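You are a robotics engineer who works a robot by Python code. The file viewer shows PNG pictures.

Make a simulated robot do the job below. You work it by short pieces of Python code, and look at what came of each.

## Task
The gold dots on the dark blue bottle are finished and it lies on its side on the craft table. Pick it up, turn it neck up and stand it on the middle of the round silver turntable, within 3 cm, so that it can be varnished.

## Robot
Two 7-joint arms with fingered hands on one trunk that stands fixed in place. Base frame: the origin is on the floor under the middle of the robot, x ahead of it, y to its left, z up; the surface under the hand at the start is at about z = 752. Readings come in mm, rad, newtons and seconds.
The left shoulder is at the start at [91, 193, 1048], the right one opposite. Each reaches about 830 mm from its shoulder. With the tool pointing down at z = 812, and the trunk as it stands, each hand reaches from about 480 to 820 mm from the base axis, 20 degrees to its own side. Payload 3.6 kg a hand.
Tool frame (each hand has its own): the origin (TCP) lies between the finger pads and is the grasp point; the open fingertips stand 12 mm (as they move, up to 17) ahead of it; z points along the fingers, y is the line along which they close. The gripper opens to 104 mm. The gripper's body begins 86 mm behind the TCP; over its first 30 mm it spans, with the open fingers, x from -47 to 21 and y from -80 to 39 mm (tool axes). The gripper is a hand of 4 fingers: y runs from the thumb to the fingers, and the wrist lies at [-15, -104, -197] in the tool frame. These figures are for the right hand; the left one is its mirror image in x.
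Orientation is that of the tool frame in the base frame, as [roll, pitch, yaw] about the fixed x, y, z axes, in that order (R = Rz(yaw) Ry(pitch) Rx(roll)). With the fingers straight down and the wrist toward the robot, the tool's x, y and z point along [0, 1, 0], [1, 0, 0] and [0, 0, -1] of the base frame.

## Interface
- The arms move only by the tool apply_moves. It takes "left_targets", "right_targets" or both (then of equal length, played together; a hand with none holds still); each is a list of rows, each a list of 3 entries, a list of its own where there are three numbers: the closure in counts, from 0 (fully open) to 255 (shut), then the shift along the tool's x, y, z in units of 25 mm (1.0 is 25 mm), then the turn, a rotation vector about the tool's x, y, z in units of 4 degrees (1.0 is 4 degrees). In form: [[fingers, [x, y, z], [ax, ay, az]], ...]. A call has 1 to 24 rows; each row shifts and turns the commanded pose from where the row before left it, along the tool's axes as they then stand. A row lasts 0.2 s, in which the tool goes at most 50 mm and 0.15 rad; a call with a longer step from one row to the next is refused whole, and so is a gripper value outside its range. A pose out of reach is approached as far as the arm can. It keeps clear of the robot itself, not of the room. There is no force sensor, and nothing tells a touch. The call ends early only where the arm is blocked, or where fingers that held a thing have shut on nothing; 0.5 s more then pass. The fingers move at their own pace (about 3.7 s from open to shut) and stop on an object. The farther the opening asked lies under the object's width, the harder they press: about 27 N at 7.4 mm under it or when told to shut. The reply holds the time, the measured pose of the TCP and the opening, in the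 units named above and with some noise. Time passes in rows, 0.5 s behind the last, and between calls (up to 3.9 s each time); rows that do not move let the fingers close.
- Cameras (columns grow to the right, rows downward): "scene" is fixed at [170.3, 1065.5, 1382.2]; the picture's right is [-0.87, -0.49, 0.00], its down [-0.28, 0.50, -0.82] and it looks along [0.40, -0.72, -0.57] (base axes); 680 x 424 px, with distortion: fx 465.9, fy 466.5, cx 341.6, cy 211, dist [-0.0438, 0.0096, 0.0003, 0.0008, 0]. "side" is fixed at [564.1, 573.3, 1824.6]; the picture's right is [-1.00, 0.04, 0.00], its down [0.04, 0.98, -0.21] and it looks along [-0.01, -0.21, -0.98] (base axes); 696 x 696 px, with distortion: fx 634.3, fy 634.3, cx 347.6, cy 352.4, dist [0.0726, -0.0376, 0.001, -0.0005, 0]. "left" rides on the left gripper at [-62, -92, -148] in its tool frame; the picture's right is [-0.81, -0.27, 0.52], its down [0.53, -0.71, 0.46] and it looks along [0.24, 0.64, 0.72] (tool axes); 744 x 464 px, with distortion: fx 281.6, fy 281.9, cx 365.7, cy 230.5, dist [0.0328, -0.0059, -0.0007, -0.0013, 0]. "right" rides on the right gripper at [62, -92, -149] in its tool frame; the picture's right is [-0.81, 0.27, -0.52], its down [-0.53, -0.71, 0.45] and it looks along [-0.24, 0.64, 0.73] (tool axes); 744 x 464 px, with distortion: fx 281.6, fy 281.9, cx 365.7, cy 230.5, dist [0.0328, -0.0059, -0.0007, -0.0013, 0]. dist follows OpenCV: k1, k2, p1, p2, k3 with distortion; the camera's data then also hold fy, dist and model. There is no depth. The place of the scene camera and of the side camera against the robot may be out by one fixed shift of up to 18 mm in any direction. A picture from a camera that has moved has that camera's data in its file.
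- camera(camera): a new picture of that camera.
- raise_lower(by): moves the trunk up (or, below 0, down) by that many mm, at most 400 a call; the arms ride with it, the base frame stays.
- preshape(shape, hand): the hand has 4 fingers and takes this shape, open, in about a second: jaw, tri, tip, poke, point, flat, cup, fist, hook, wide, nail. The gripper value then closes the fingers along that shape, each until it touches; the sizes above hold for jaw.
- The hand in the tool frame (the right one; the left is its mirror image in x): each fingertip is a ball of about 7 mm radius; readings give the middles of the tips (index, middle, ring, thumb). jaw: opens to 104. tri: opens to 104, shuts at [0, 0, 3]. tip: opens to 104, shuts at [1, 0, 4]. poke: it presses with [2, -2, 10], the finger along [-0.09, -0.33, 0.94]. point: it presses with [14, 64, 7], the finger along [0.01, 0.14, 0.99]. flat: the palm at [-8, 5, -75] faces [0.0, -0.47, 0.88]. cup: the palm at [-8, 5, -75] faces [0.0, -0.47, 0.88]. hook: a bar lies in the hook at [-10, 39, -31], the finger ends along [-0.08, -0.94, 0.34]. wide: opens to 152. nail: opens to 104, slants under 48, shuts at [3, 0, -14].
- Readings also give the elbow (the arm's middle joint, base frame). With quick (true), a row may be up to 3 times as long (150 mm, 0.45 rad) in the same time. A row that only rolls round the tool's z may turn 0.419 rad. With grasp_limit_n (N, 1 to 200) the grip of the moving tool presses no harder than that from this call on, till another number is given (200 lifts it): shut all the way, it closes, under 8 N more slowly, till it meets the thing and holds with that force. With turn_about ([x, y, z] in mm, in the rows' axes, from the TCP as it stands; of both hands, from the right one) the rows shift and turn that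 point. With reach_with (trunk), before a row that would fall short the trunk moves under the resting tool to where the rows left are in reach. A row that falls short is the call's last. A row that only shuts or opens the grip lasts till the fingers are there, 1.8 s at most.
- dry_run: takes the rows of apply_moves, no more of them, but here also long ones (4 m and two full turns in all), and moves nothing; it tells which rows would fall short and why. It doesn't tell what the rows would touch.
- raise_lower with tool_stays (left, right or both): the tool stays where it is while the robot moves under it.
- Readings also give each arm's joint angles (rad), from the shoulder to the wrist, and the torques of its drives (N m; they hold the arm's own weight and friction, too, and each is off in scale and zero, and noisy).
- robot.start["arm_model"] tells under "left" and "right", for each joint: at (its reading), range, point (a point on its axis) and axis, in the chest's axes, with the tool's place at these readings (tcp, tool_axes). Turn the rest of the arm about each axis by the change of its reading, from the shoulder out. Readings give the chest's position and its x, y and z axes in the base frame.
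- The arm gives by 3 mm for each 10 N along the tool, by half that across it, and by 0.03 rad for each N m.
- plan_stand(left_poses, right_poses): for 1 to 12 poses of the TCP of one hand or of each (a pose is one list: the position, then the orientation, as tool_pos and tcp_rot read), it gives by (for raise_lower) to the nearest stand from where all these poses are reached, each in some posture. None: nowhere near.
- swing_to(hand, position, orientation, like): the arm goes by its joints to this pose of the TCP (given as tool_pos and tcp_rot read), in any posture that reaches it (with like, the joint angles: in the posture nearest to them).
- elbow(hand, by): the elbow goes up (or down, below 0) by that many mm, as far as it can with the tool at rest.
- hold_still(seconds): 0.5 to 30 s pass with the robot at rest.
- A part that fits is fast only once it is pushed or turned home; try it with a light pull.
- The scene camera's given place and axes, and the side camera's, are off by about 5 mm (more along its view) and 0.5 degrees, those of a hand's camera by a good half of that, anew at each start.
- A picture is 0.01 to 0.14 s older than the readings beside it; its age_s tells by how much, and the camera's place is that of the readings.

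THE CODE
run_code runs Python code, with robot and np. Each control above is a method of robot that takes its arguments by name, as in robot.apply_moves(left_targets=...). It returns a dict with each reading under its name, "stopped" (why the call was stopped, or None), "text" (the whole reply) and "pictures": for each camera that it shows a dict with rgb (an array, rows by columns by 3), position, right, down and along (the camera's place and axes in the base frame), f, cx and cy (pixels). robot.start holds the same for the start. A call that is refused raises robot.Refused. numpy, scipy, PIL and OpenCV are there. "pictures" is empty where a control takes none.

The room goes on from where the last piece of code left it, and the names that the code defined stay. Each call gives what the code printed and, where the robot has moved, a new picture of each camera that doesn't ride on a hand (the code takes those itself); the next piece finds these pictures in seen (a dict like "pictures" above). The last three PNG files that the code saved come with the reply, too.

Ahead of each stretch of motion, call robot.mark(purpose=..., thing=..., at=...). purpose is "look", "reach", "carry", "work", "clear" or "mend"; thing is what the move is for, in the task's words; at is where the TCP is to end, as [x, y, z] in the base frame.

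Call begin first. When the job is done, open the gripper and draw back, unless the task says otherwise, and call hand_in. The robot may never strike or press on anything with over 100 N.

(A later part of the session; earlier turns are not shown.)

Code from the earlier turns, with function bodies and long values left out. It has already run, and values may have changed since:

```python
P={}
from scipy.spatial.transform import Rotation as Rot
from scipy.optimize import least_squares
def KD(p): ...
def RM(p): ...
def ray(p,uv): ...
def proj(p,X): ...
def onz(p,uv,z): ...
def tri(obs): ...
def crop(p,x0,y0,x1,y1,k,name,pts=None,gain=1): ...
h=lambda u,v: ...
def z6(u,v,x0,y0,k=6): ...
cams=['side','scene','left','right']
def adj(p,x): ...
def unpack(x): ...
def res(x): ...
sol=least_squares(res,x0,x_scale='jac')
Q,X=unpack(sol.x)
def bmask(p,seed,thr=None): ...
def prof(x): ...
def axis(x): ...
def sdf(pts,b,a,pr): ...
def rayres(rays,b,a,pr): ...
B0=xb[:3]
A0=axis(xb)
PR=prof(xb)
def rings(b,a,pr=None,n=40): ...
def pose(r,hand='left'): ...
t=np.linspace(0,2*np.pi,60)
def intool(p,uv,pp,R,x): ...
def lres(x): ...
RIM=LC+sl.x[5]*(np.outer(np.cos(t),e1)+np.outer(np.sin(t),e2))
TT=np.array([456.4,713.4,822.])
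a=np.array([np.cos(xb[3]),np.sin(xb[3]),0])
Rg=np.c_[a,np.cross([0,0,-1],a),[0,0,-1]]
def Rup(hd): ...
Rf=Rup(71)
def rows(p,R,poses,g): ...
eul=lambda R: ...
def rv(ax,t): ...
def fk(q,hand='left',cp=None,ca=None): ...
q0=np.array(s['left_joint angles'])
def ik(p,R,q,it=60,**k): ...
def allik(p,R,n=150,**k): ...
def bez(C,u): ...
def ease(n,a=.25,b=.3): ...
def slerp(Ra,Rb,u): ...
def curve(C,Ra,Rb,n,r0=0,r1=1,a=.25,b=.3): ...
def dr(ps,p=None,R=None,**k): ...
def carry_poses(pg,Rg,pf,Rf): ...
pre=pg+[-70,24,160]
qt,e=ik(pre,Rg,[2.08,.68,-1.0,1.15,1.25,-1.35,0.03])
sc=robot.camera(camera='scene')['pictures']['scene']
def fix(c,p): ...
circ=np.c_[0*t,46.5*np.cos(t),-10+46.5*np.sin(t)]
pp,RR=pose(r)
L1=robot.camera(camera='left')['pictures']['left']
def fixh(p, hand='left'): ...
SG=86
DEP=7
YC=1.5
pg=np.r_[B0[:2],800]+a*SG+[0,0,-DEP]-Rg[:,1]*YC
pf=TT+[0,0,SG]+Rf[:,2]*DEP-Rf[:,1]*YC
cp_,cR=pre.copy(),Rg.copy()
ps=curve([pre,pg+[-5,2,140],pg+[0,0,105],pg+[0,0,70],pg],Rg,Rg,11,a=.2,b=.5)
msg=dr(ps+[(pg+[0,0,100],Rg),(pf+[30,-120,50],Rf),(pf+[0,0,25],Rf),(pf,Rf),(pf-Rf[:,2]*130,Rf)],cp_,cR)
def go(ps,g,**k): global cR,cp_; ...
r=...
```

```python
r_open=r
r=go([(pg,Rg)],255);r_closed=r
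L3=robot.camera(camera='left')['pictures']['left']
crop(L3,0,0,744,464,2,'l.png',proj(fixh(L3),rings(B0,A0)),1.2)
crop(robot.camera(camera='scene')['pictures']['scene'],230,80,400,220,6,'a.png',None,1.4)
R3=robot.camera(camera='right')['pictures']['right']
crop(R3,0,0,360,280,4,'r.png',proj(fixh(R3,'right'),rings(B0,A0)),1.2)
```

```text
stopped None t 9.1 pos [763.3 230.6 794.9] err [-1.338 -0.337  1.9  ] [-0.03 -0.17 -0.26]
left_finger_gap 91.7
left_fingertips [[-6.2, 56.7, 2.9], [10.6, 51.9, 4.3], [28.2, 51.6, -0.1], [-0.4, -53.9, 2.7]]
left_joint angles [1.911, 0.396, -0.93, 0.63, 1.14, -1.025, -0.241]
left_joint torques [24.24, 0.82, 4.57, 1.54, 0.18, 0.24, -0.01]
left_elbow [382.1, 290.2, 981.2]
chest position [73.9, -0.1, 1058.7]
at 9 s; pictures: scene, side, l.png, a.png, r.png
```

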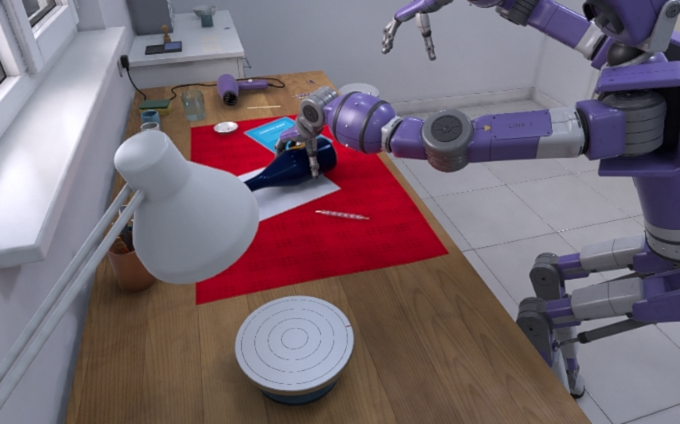

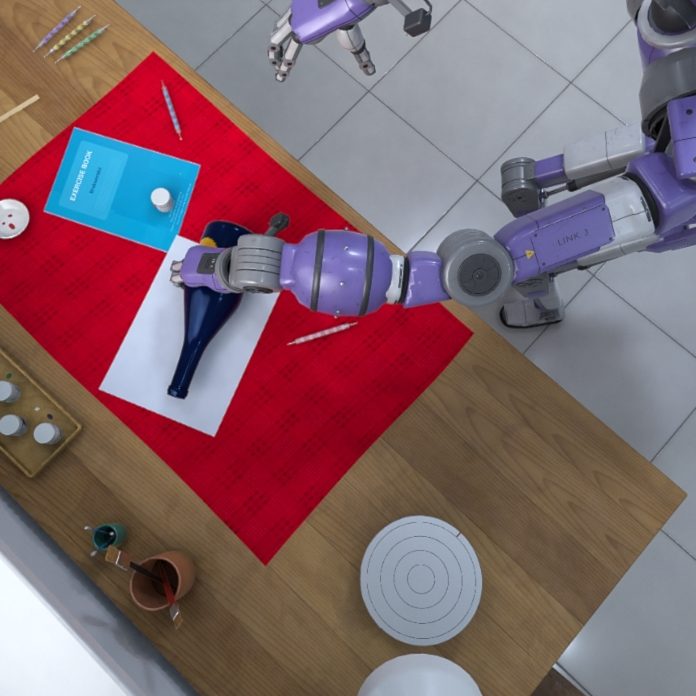

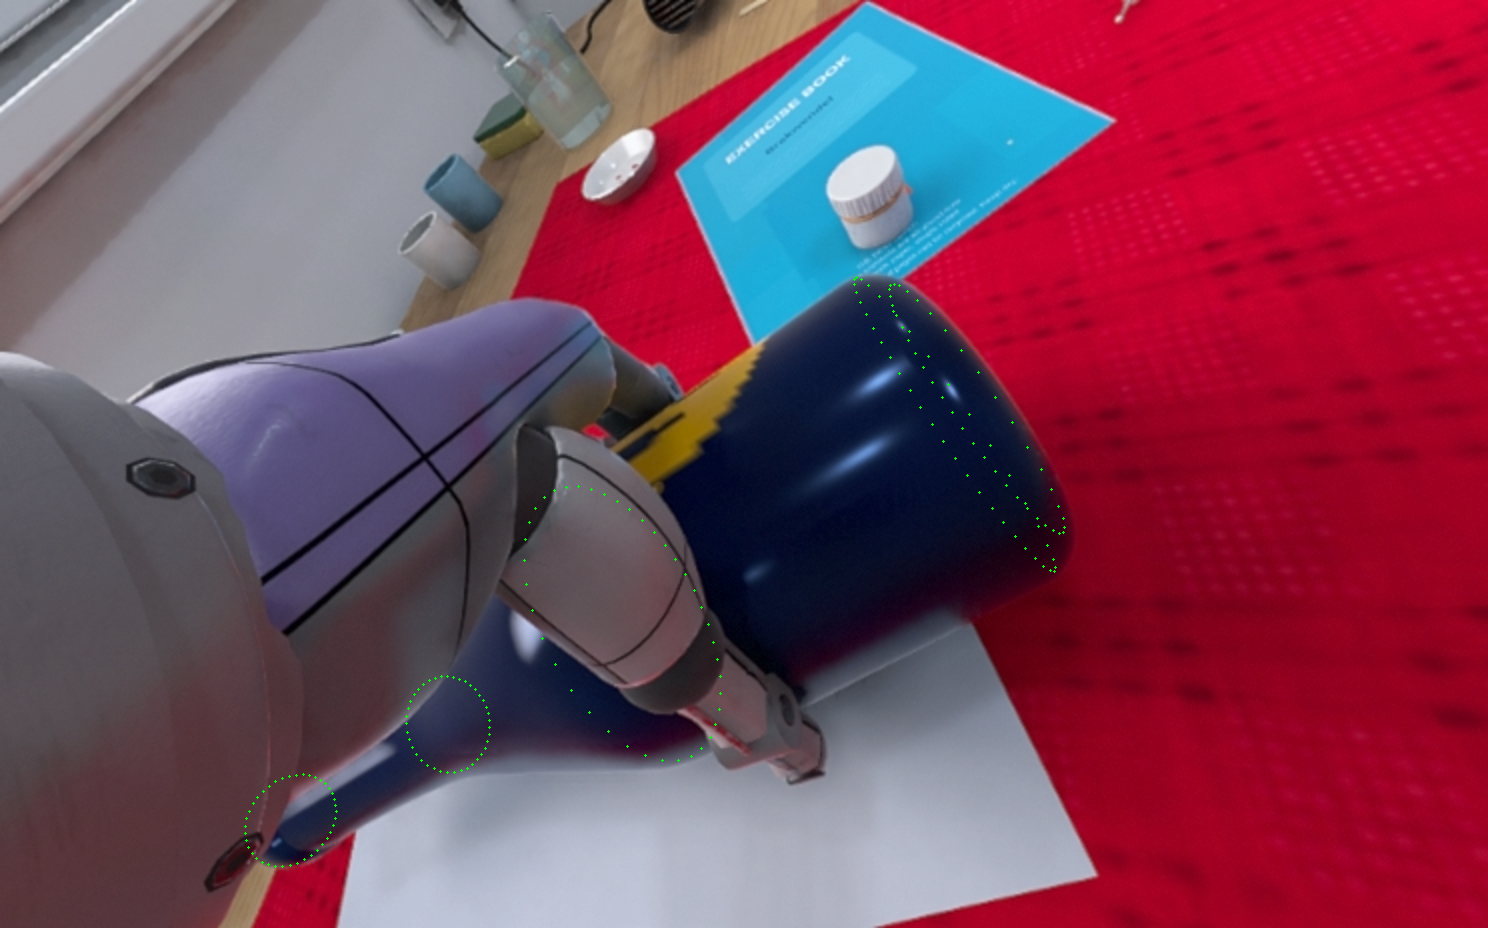

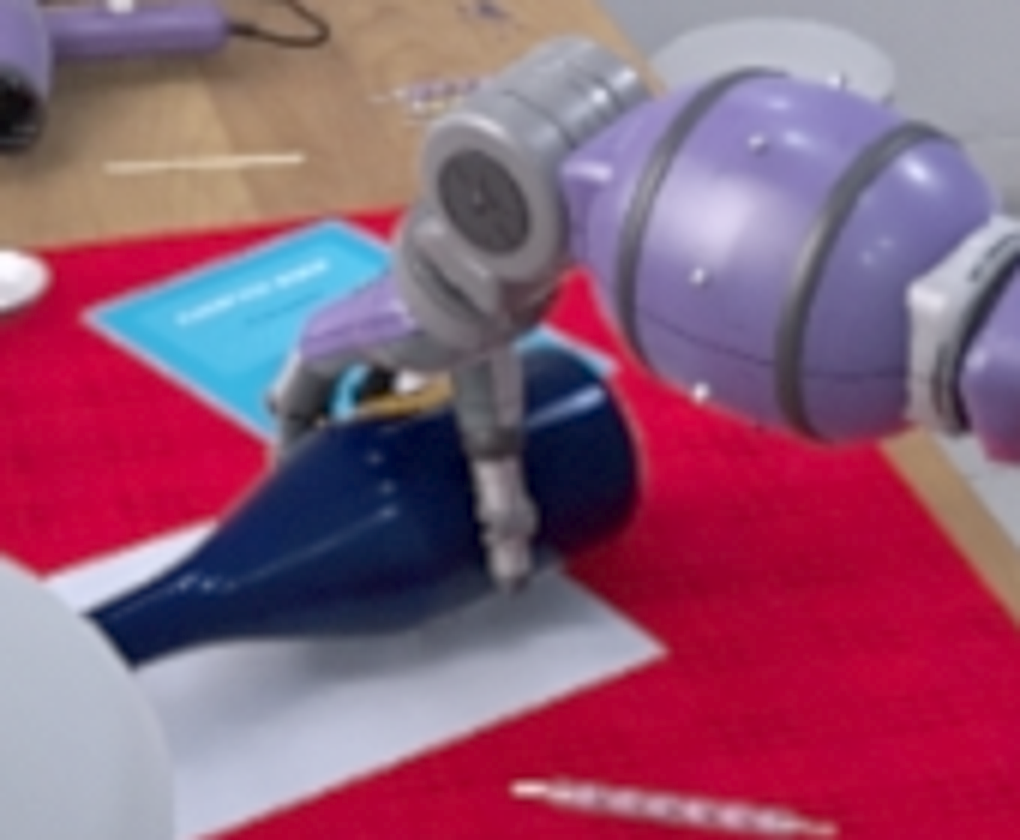

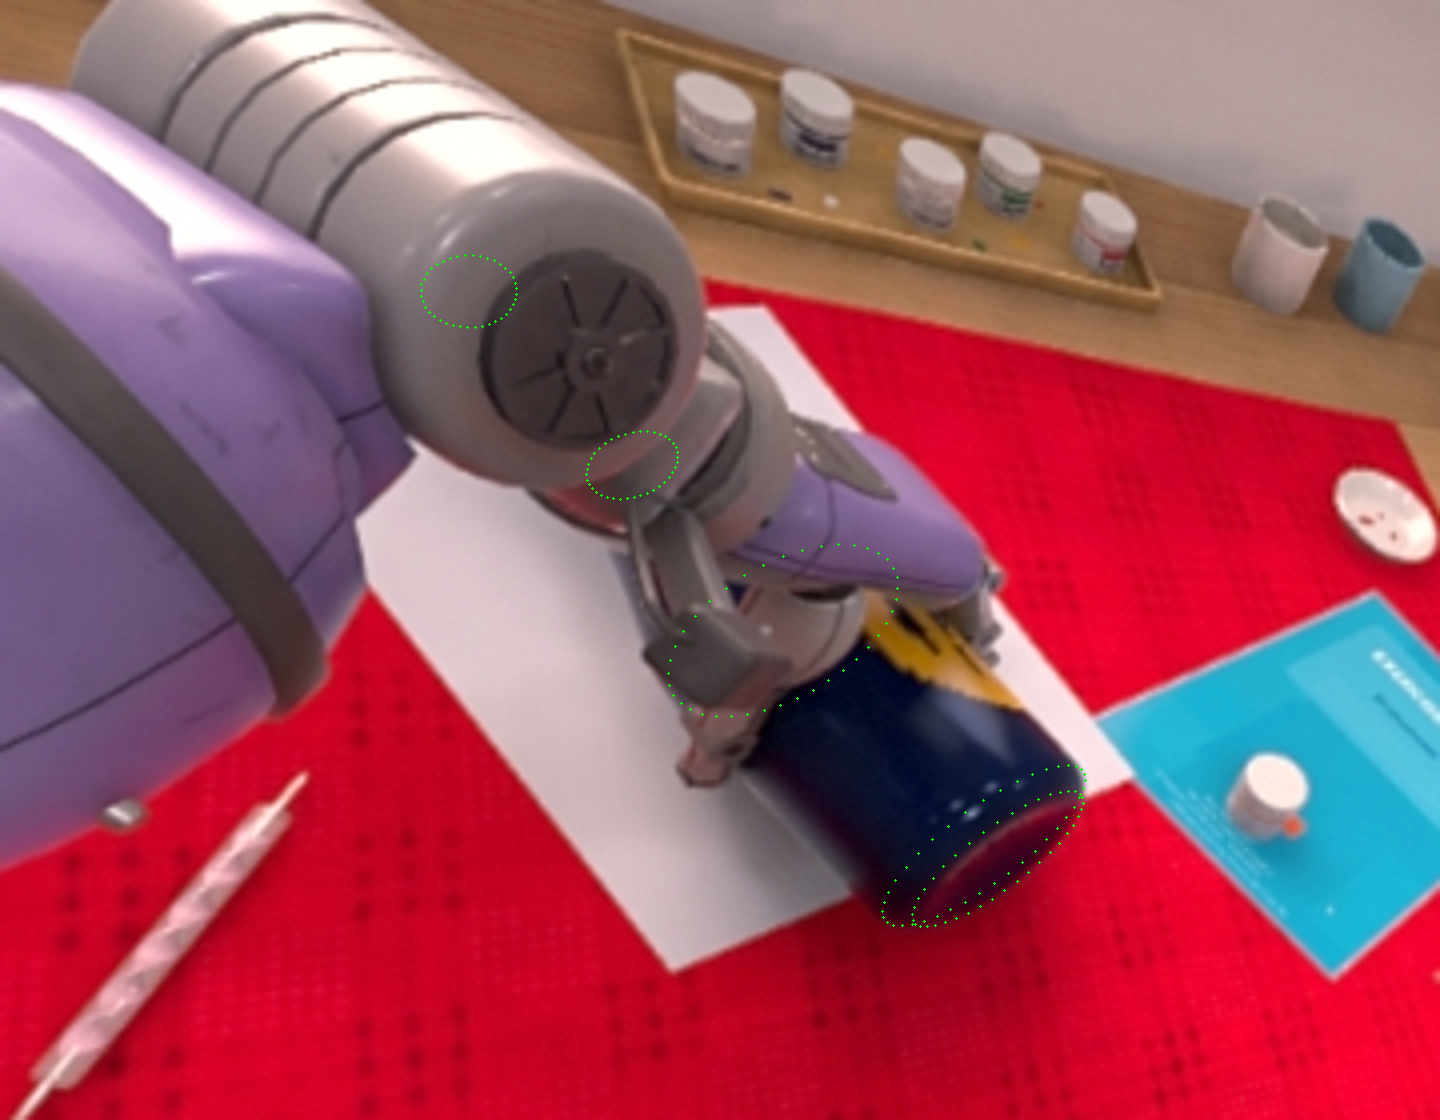

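```python
robot.mark(purpose='carry',thing='dark blue bottle',at=pf.round().tolist())
r=go([(pg+[0,0,z],Rg) for z in (3,8,15,23,30)],255);r_l=r
L4=robot.camera(camera='left')['pictures']['left']
pc,Rc=pose(r_closed);bT=Rc.T@(B0-pc);aT=Rc.T@A0;print(bT,aT)
p,R=pose(r)
crop(L4,0,0,744,464,2,'l.png',proj(fixh(L4),rings(p+R@bT,R@aT)),1.2)
sc=fix('scene',robot.camera(camera='scene')['pictures']['scene'])
crop(sc,230,80,400,220,6,'a.png',proj(sc,rings(p+R@bT,R@aT)),1.4)
```

```text
stopped None t 10.5 pos [765.8 229.8 823.3] err [ 1.162 -1.137  0.3  ] [-0.03 -0.17 -0.26]
left_finger_gap 91.7
left_fingertips [[-6.7, 55.9, 3.8], [10.8, 51.0, 4.2], [27.0, 51.9, 0.2], [-0.2, -54.2, 2.8]]
left_joint angles [1.95, 0.405, -0.922, 0.66, 1.131, -1.079, -0.216]
left_joint torques [33.46, 0.97, 6.95, 3.09, 0.49, 0.71, 0.03]
left_elbow [382.3, 294.0, 991.6]
chest position [75.2, 0.8, 1059.1]
[-85.269   2.276  -5.4  ] [1.    0.004 0.   ]
at 11 s; pictures: scene, side, l.png, a.png
```

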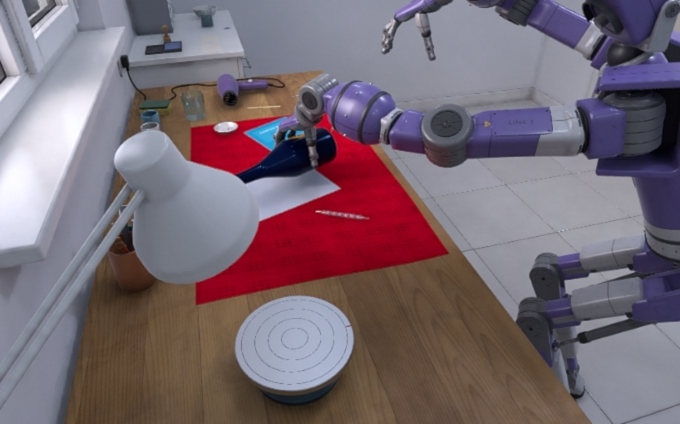

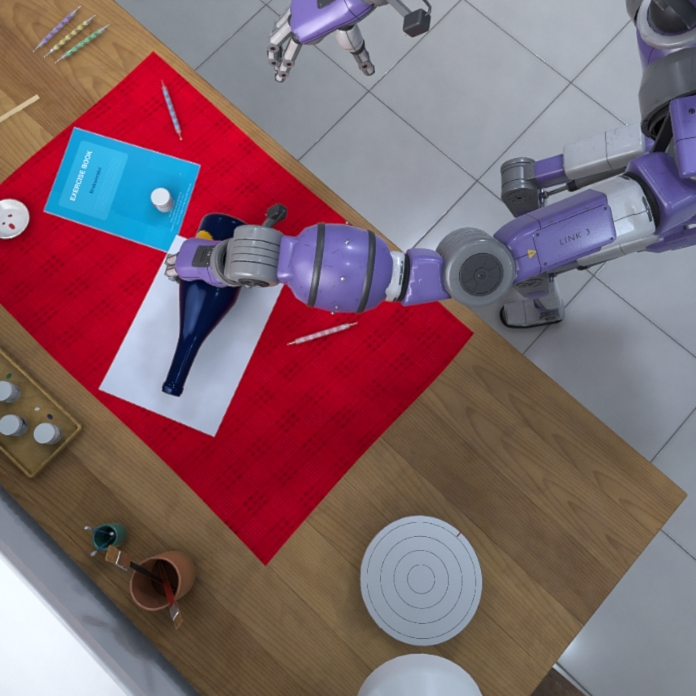

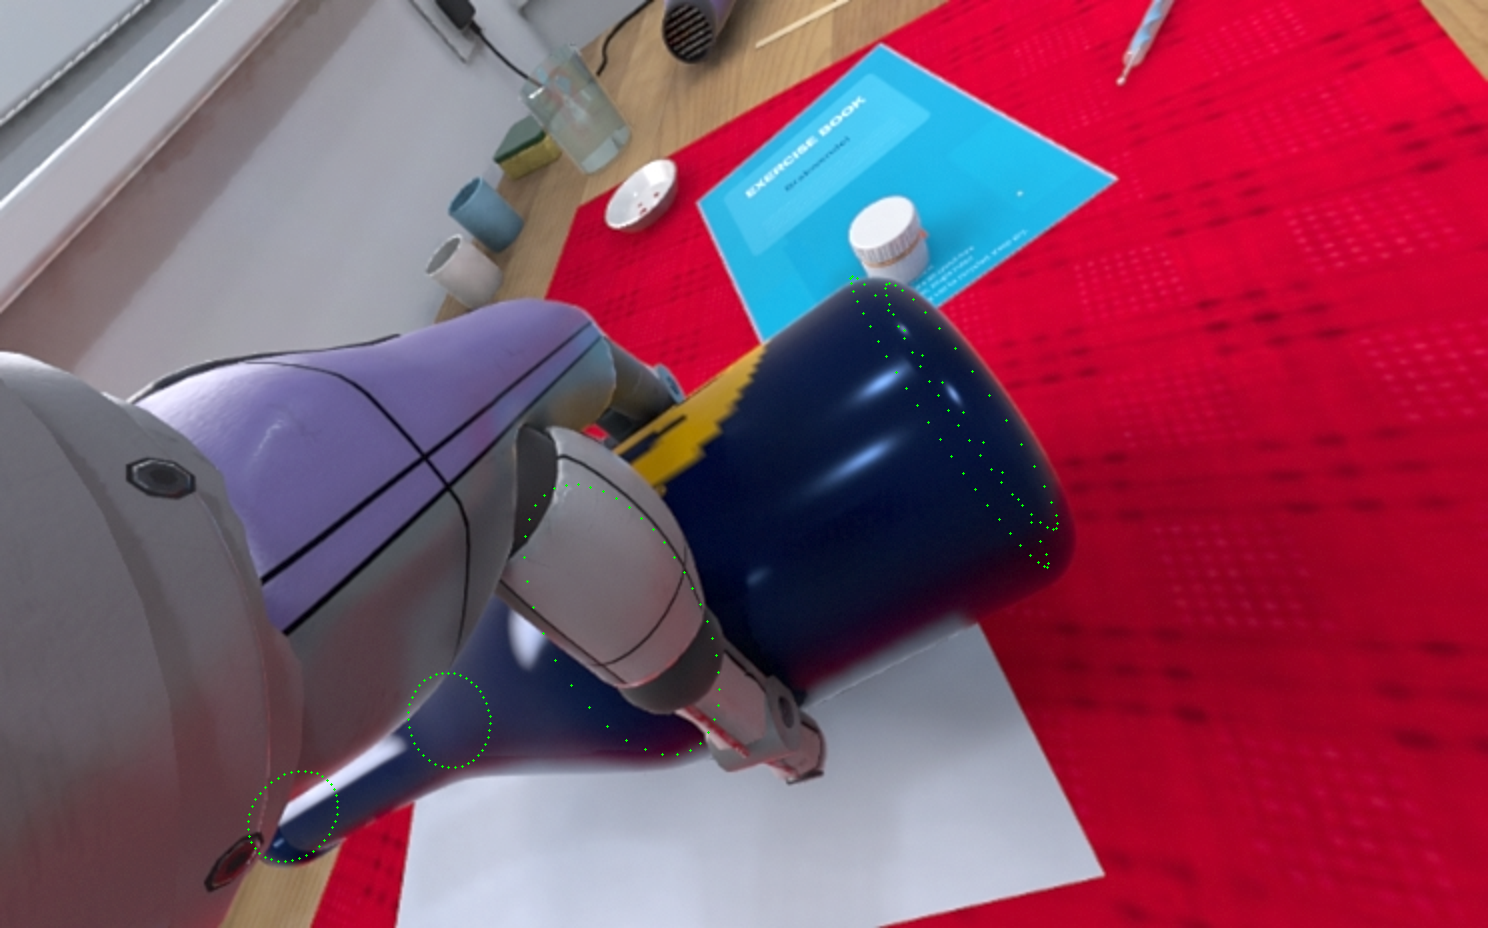

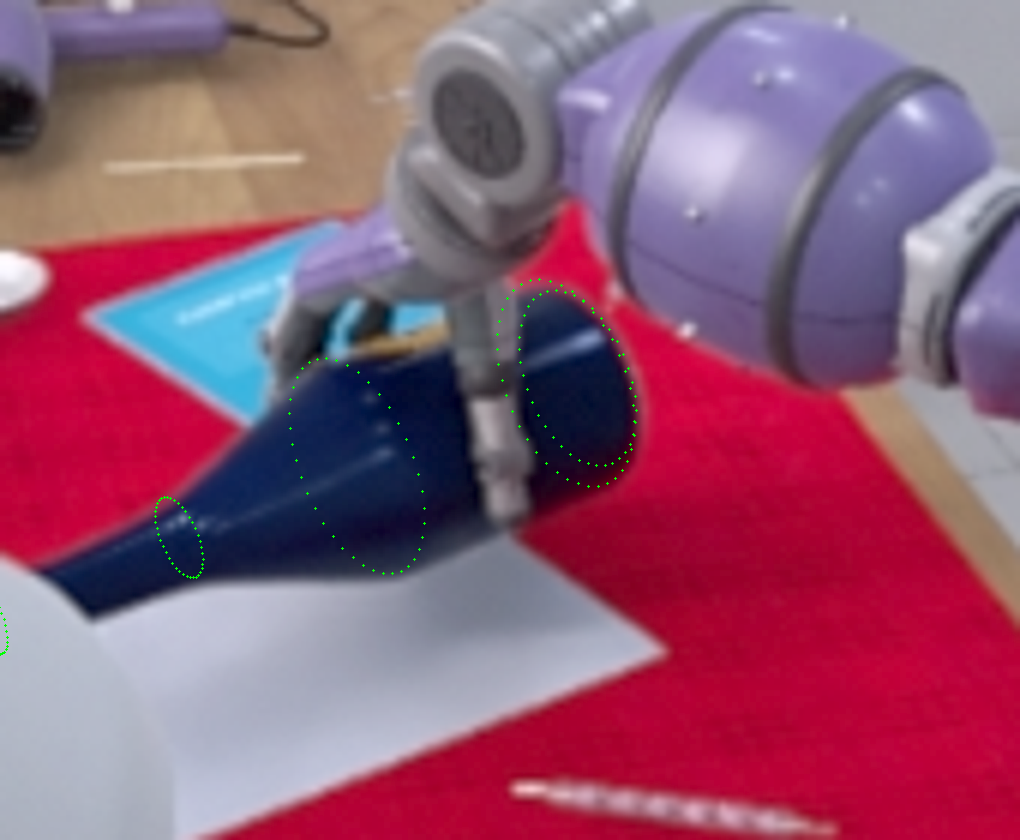

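```python
bT=np.array([-88.,1.,-5.]);aT=np.array([1.,0,0])
pf=TT-Rf@bT
hov=pf+[8,-22,28]
n=24
base=curve([cp_,cp_+[-8,10,110],[640,400,965],hov+[45,-110,12],hov],Rg,Rg,n,a=.3,b=.35)
ru=np.r_[0,ease(19,.25,.3),np.ones(4)]
ps=[(p,slerp(Rg,Rf,u)) for (p,_),u in zip(base,ru)]
q=np.array(r['left_joint angles']);pv,Rv=cp_,cR
for p,R in ps:
    pts=rings(p+R@bT,R@aT);qn,e=ik(p,R,q)
    dt=np.hypot(np.maximum(np.linalg.norm(pts[:,:2]-TT[:2],axis=1)-90,0),np.maximum(pts[:,2]-822,0)).min()
    print(p.round(),'step',np.linalg.norm(p-pv).round(),round(Rot.from_matrix(Rv.T@R).magnitude(),3),'low',(pts[:,2].min()-753).round(),'tt',dt.round(),'lamp',sdf(RIM,p+R@bT,R@aT,PR).min().round(),qn.round(2),fk(qn)[2][3].round());q=qn;pv,Rv=p,R
print(robot.dry_run(left_targets=rows(cp_,cR,ps,255))['text'])
```

```text
[764. 231. 826.] step 3.0 0.0 low 31.0 tt 370.0 lamp 509.0 [ 1.96  0.4  -0.92  0.65  1.13 -1.08 -0.23] [383. 294. 997.]
[764. 232. 833.] step 8.0 0.012 low 38.0 tt 369.0 lamp 503.0 [ 1.97  0.41 -0.93  0.68  1.12 -1.1  -0.21] [382. 297. 999.]
[761. 236. 845.] step 13.0 0.036 low 47.0 tt 367.0 lamp 490.0 [ 1.97  0.44 -0.95  0.75  1.09 -1.12 -0.17] [ 379.  305. 1001.]
[756. 243. 861.] step 18.0 0.06 low 58.0 tt 362.0 lamp 470.0 [ 1.98  0.49 -0.97  0.86  1.05 -1.16 -0.11] [ 375.  317. 1004.]
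[747. 255. 879.] step 23.0 0.084 low 69.0 tt 356.0 lamp 444.0 [ 1.99  0.55 -1.    0.99  0.99 -1.2  -0.06] [ 367.  334. 1007.]
[733. 274. 895.] step 28.0 0.108 low 79.0 tt 349.0 lamp 412.0 [ 1.99  0.62 -1.03  1.14  0.93 -1.25 -0.01] [ 356.  355. 1010.]
[716. 298. 910.] step 34.0 0.114 low 87.0 tt 342.0 lamp 377.0 [ 1.99  0.71 -1.06  1.3   0.86 -1.29  0.02] [ 341.  378. 1012.]
[695. 326. 923.] step 37.0 0.114 low 93.0 tt 327.0 lamp 340.0 [ 1.99  0.81 -1.08  1.45  0.8  -1.32  0.03] [ 321.  402. 1014.]
[675. 356. 932.] step 37.0 0.114 low 97.0 tt 298.0 lamp 307.0 [ 1.98  0.92 -1.09  1.58  0.74 -1.33  0.03] [ 299.  425. 1016.]
[654. 386. 938.] step 37.0 0.114 low 100.0 tt 268.0 lamp 276.0 [ 1.96  1.02 -1.11  1.7   0.67 -1.33  0.03] [ 274.  445. 1017.]
[633. 416. 943.] step 37.0 0.114 low 100.0 tt 241.0 lamp 248.0 [ 1.93  1.13 -1.13  1.81  0.59 -1.31  0.02] [ 246.  463. 1019.]
[612. 447. 946.] step 37.0 0.114 low 101.0 tt 215.0 lamp 222.0 [ 1.89  1.24 -1.15  1.89  0.5  -1.27  0.02] [ 216.  479. 1021.]
[591. 478. 948.] step 37.0 0.114 low 101.0 tt 172.0 lamp 200.0 [ 1.85  1.35 -1.17  1.96  0.4  -1.21  0.04] [ 184.  491. 1026.]
[571. 509. 949.] step 37.0 0.114 low 101.0 tt 130.0 lamp 180.0 [ 1.8   1.45 -1.2   2.01  0.27 -1.13  0.08] [ 153.  499. 1033.]
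[551. 540. 949.] step 37.0 0.11 low 102.0 tt 90.0 lamp 162.0 [ 1.74  1.55 -1.24  2.04  0.12 -1.05  0.15] [ 124.  504. 1042.]
[531. 572. 948.] step 37.0 0.09 low 102.0 tt 56.0 lamp 142.0 [ 1.7   1.65 -1.28  2.03 -0.04 -0.97  0.25] [  98.  506. 1052.]
[514. 600. 946.] step 33.0 0.07 low 103.0 tt 35.0 lamp 124.0 [ 1.66  1.71 -1.33  2.   -0.19 -0.91  0.36] [  80.  506. 1061.]
[500. 625. 945.] step 29.0 0.05 low 102.0 tt 33.0 lamp 106.0 [ 1.65  1.76 -1.38  1.96 -0.32 -0.86  0.46] [  68.  505. 1067.]
[489. 647. 943.] step 24.0 0.03 low 102.0 tt 33.0 lamp 89.0 [ 1.64  1.79 -1.42  1.92 -0.41 -0.81  0.56] [  59.  503. 1072.]
[480. 664. 941.] step 20.0 0.01 low 100.0 tt 31.0 lamp 74.0 [ 1.64  1.81 -1.44  1.88 -0.48 -0.77  0.63] [  53.  503. 1074.]
[473. 678. 940.] step 15.0 0.0 low 99.0 tt 30.0 lamp 61.0 [ 1.65  1.83 -1.46  1.84 -0.52 -0.74  0.68] [  48.  502. 1076.]
[469. 688. 939.] step 11.0 0.0 low 98.0 tt 29.0 lamp 52.0 [ 1.65  1.83 -1.47  1.82 -0.56 -0.71  0.72] [  46.  501. 1077.]
[466. 694. 938.] step 7.0 0.0 low 97.0 tt 28.0 lamp 47.0 [ 1.65  1.84 -1.48  1.8  -0.58 -0.69  0.75] [  45.  501. 1077.]
[465. 696. 938.] step 2.0 0.0 low 97.0 tt 28.0 lamp 45.0 [ 1.65  1.84 -1.48  1.79 -0.58 -0.69  0.76] [  44.  501. 1077.]
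every row is in reach
left fingertips at the last pose, as now bent (base frame): [[520.0, 682.0, 932.0], [515.0, 684.0, 949.0], [515.0, 679.0, 965.0], [415.0, 717.0, 938.0]]
at 11 s; pictures: scene, side
```

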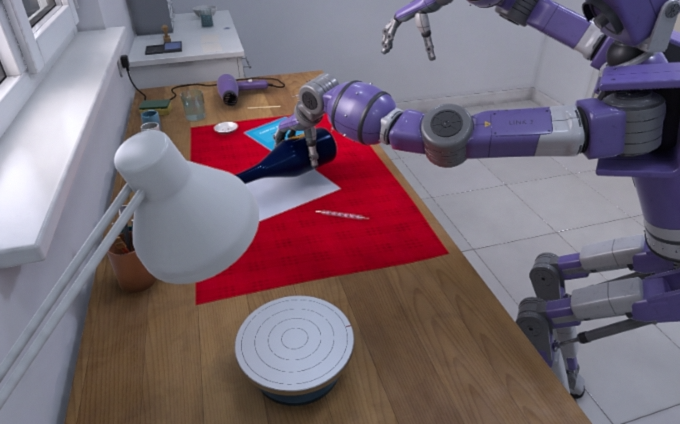

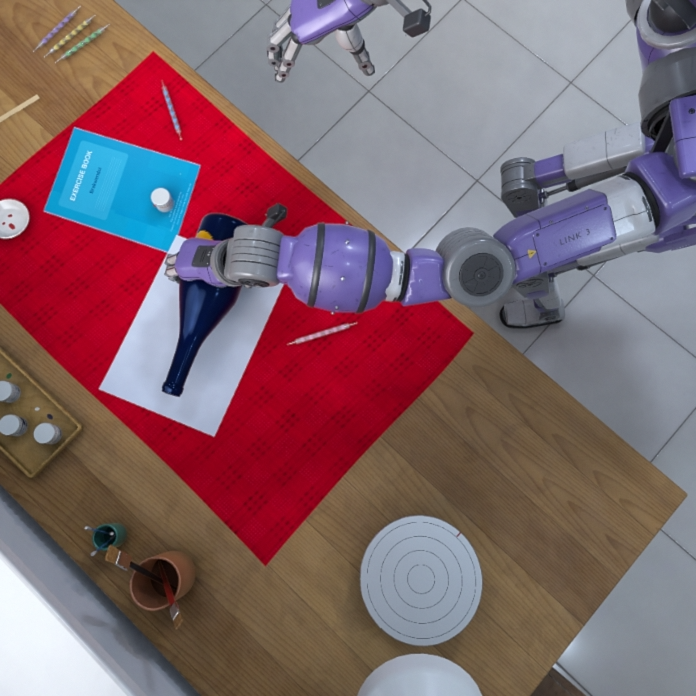

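```python
robot.mark(purpose='carry',thing='dark blue bottle',at=pf.round().tolist())
r=go(ps,255);r_h=r
p,R=pose(r)
L5=robot.camera(camera='left')['pictures']['left']
ttc=np.vstack([TT+rr*np.c_[np.cos(t),np.sin(t),0*t] for rr in (90,)])
pts=np.vstack([rings(p+R@bT,R@aT),ttc])
crop(L5,0,0,744,464,2,'l.png',proj(fixh(L5),pts),1.2)
sc=fix('scene',robot.camera(camera='scene')['pictures']['scene']);si=fix('side',robot.camera(camera='side')['pictures']['side'])
crop(sc,190,110,430,410,4,'a.png',proj(sc,pts),1.4)
crop(si,330,470,560,696,5,'b.png',proj(si,pts),1.4)
```

```text
stopped None t 15.9 pos [466.2 697.2 937.9] err [ 1.118  0.747 -0.1  ] [-0.03 -0.22  0.01]
left_finger_gap 101.0
left_fingertips [[-6.4, 56.6, 4.2], [10.5, 50.9, 5.0], [26.6, 51.1, 0.3], [0.3, -56.8, 2.1]]
left_joint angles [1.721, 1.838, -1.532, 1.791, -0.572, -0.677, 0.728]
left_joint torques [8.05, 6.93, 12.41, -1.62, -1.59, -1.41, -0.14]
left_elbow [43.4, 501.5, 1070.0]
chest position [75.0, 1.1, 1059.1]
at 16 s; pictures: scene, side, l.png, a.png, b.png
```

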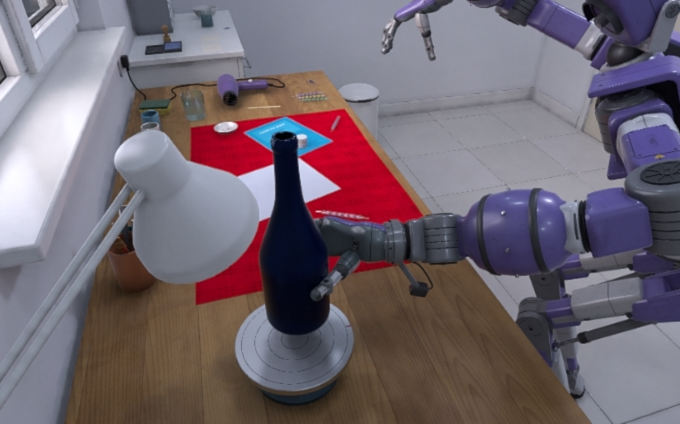

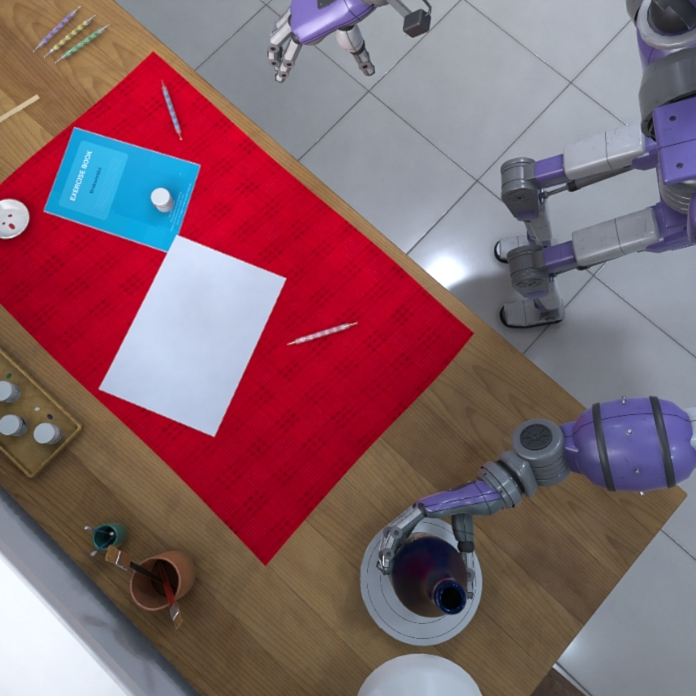

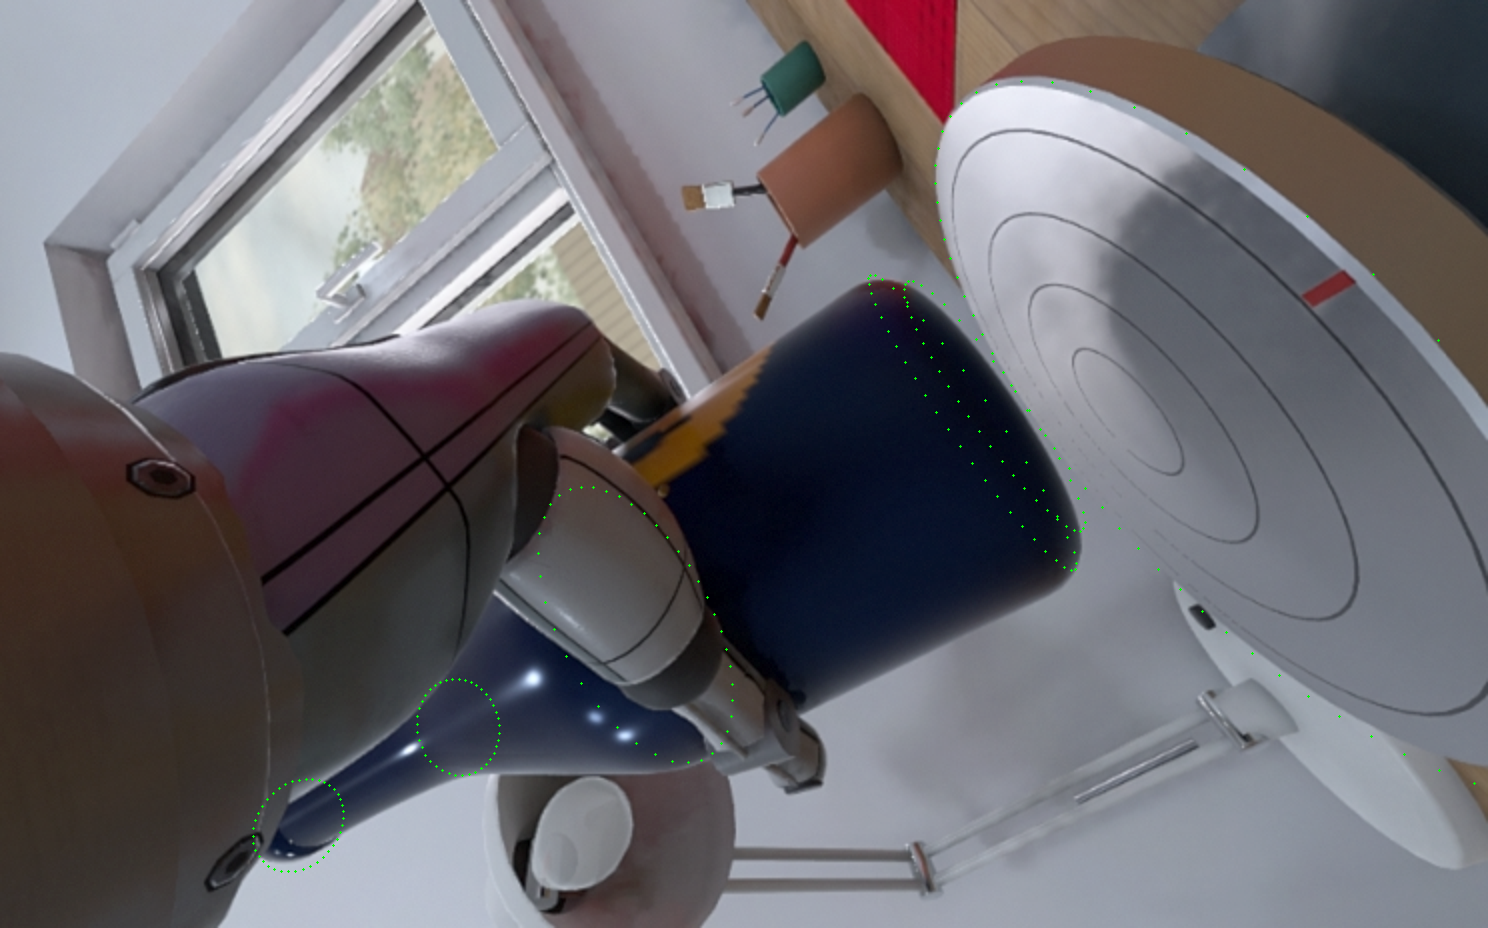

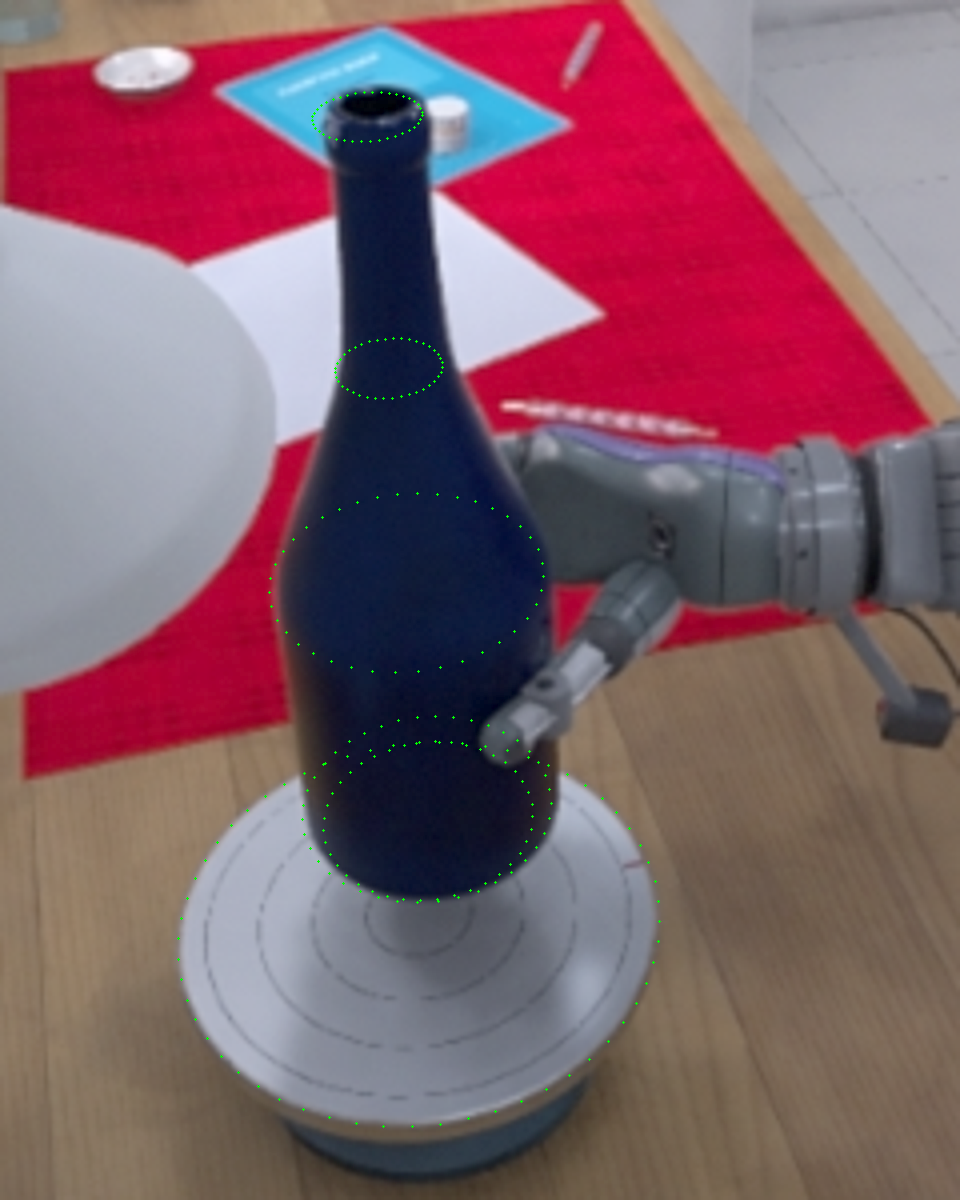

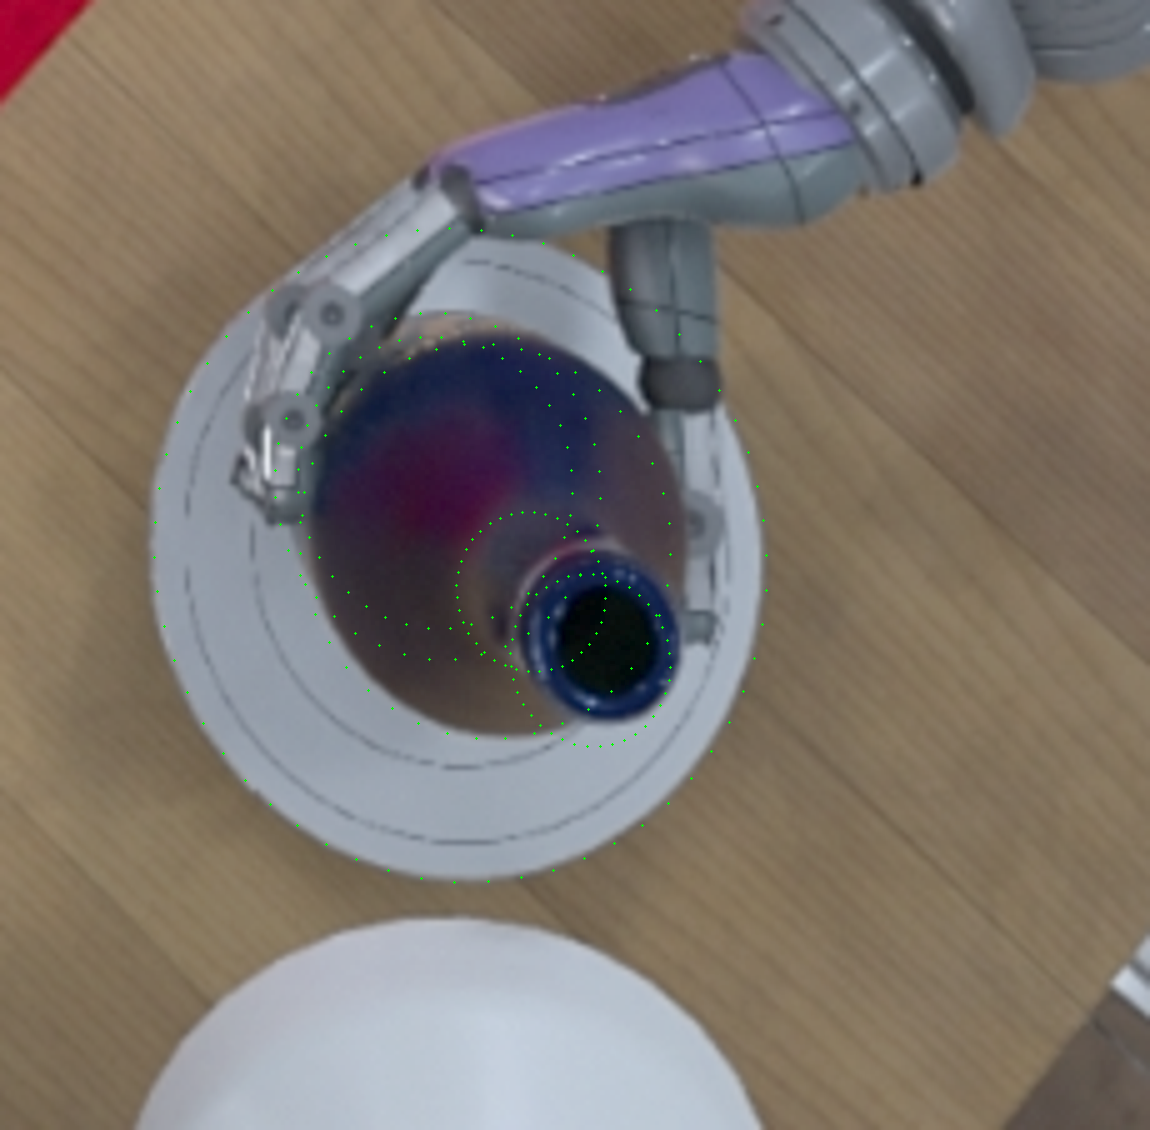

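```python
Lh=fixh(L5)
S2=[(sc,z6(u,v,190,110,4)) for u,v in [(378,85),(335,200),(341,300),(433,200),(439,290),(312,470),(490,440),(279,610),(292,700),(303,790),(552,600),(558,780),(330,860),(430,899),(530,860),(380,892),(490,886)]]
S2+=[(si,z6(u,v,330,470,5)) for u,v in [(680,640),(610,721),(660,698),(520,737),(420,712),(350,646),(308,560),(440,312)]]
S2+=[(Lh,h(u,v)) for u,v in [(720,378),(800,322),(880,279),(940,310),(1000,385),(1050,460),(1081,540),(1040,594),(950,638),(850,686),(620,772),(400,805)]]
rays2=[ray(c,uv) for c,uv in S2]
def ax2(x): v=np.array([x[3],x[4],1]);return v/np.linalg.norm(v)
def pr2(x):
    pr=PR.copy();pr[1:5,1]+=x[5];pr[5:10,1]+=x[6];return pr
b=p+R@bT
f2=least_squares(lambda x:rayres(rays2,b+x[:3],ax2(x),pr2(x)),[.1,.1,.1,.001,.001,.1,.1],x_scale=[1,1,1,.01,.01,1,1],loss='soft_l1')
print(b,f2.x,f2.fun.round(1))
mouth=tri([(sc,z6(376,105,190,110,4)),(si,z6(607,641,330,470,5))]);print('mouth',mouth,'pred',b+R@aT*293)
# turntable seen by the hand camera: rings of 20/40/60/80 mm
ringpts={20:[(1074,360),(1090,349),(1140,389),(1183,460),(1170,474),(1100,420)],40:[(1029,305),(1055,284),(1140,325),(1258,515),(1235,542)],60:[(989,250),(1032,213),(1150,263),(1358,585),(1320,620)],80:[(952,195),(1020,130),(1150,170),(1305,298),(1440,714),(1450,505)]}
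def tres(x): return np.array([ (lambda c:np.min(np.linalg.norm(c-h(*uv),axis=1)))(proj(Lh,x+rr*np.c_[np.cos(tt_),np.sin(tt_),0*tt_])) for rr,l in ringpts.items() for uv in l])
tt_=np.linspace(0,2*np.pi,3000)
ft=least_squares(tres,TT,diff_step=1e-4);print('turntable by hand cam',ft.x,ft.fun.round(1))
print([np.linalg.norm(onz(si,z6(u,v,330,470,5),822)-TT) for u,v in [(465,843),(465,767),(187,490),(480,262)]])
```

```text
[465.387 691.839 849.919] [-2.581 -1.209  2.411  0.005 -0.001 -0.254 -0.796] [-1.1  0.9  0.5  1.  -0.4 -0.4 -0.6  0.5  0.4  1.1  0.1  0.4 -0.3 -0.8  0.1 -0.8 -0.5  1.1 -1.2 -0.2  1.4  0.1 -0.8 -0.9 -0.6  0.6  0.5 -0.9  0.3  0.1  0.3
 -0.2  0.5  0.4 -0.1 -0.1 -0.7]
mouth (array([ 463.386,  689.702, 1144.181]), [1.0, 1.0]) pred [ 465.812  692.867 1142.917]
turntable by hand cam [460.08  713.47  821.155] [0.7 0.1 1.6 0.  0.3 0.2 0.  0.3 1.7 0.1 0.4 0.1 0.3 2.  0.5 0.8 0.3 0.8 2.3 1.  0.5 3.6]
[np.float64(79.80612664287719), np.float64(59.70874522864721), np.float64(81.65526885537085), np.float64(80.63740353468305)]
at 16 s; pictures: none, as the robot has not moved
```

```python
pf=cp_+[-5.5,22,-31]
robot.mark(purpose='carry',thing='dark blue bottle',at=pf.round().tolist())
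ps=curve([cp_,pf+[0,-2,28],pf+[0,0,18],pf],Rf,Rf,9,a=.2,b=.6);print(np.array([p-pf for p,_ in ps]).round(1))
r=go(ps,255);p,R=pose(r)
L6=robot.camera(camera='left')['pictures']['left']
crop(L6,0,0,744,464,2,'l.png',None,1.2)
crop(L6,400,110,580,320,6,'b.png',None,1.8)
sc=fix('scene',robot.camera(camera='scene')['pictures']['scene'])
crop(sc,190,110,430,410,4,'a.png',None,1.4)
```

```text
[[  4.9 -19.9  30.6]
 [  3.2 -13.6  29. ]
 [  1.5  -6.7  25.1]
 [  0.4  -2.2  18.5]
 [  0.1  -0.6  12. ]
 [  0.   -0.1   6.7]
 [  0.   -0.    3. ]
 [  0.   -0.    0.7]
 [  0.    0.    0. ]]
stopped None t 17.9 pos [460.5 718.7 908.2] err [0.918 0.247 1.2  ] [-0.04 -0.04 -0.1 ]
left_finger_gap 101.1
left_fingertips [[-4.9, 56.2, 3.1], [10.7, 51.3, 5.3], [27.3, 51.1, 1.1], [-1.3, -55.7, 3.1]]
left_joint angles [1.716, 1.798, -1.62, 1.681, -0.731, -0.677, 0.913]
left_joint torques [6.4, 6.79, 10.77, -1.4, -0.94, -1.29, -0.03]
left_elbow [54.1, 504.0, 1066.8]
chest position [74.8, 0.9, 1059.1]
at 18 s; pictures: scene, side, l.png, b.png, a.png
```

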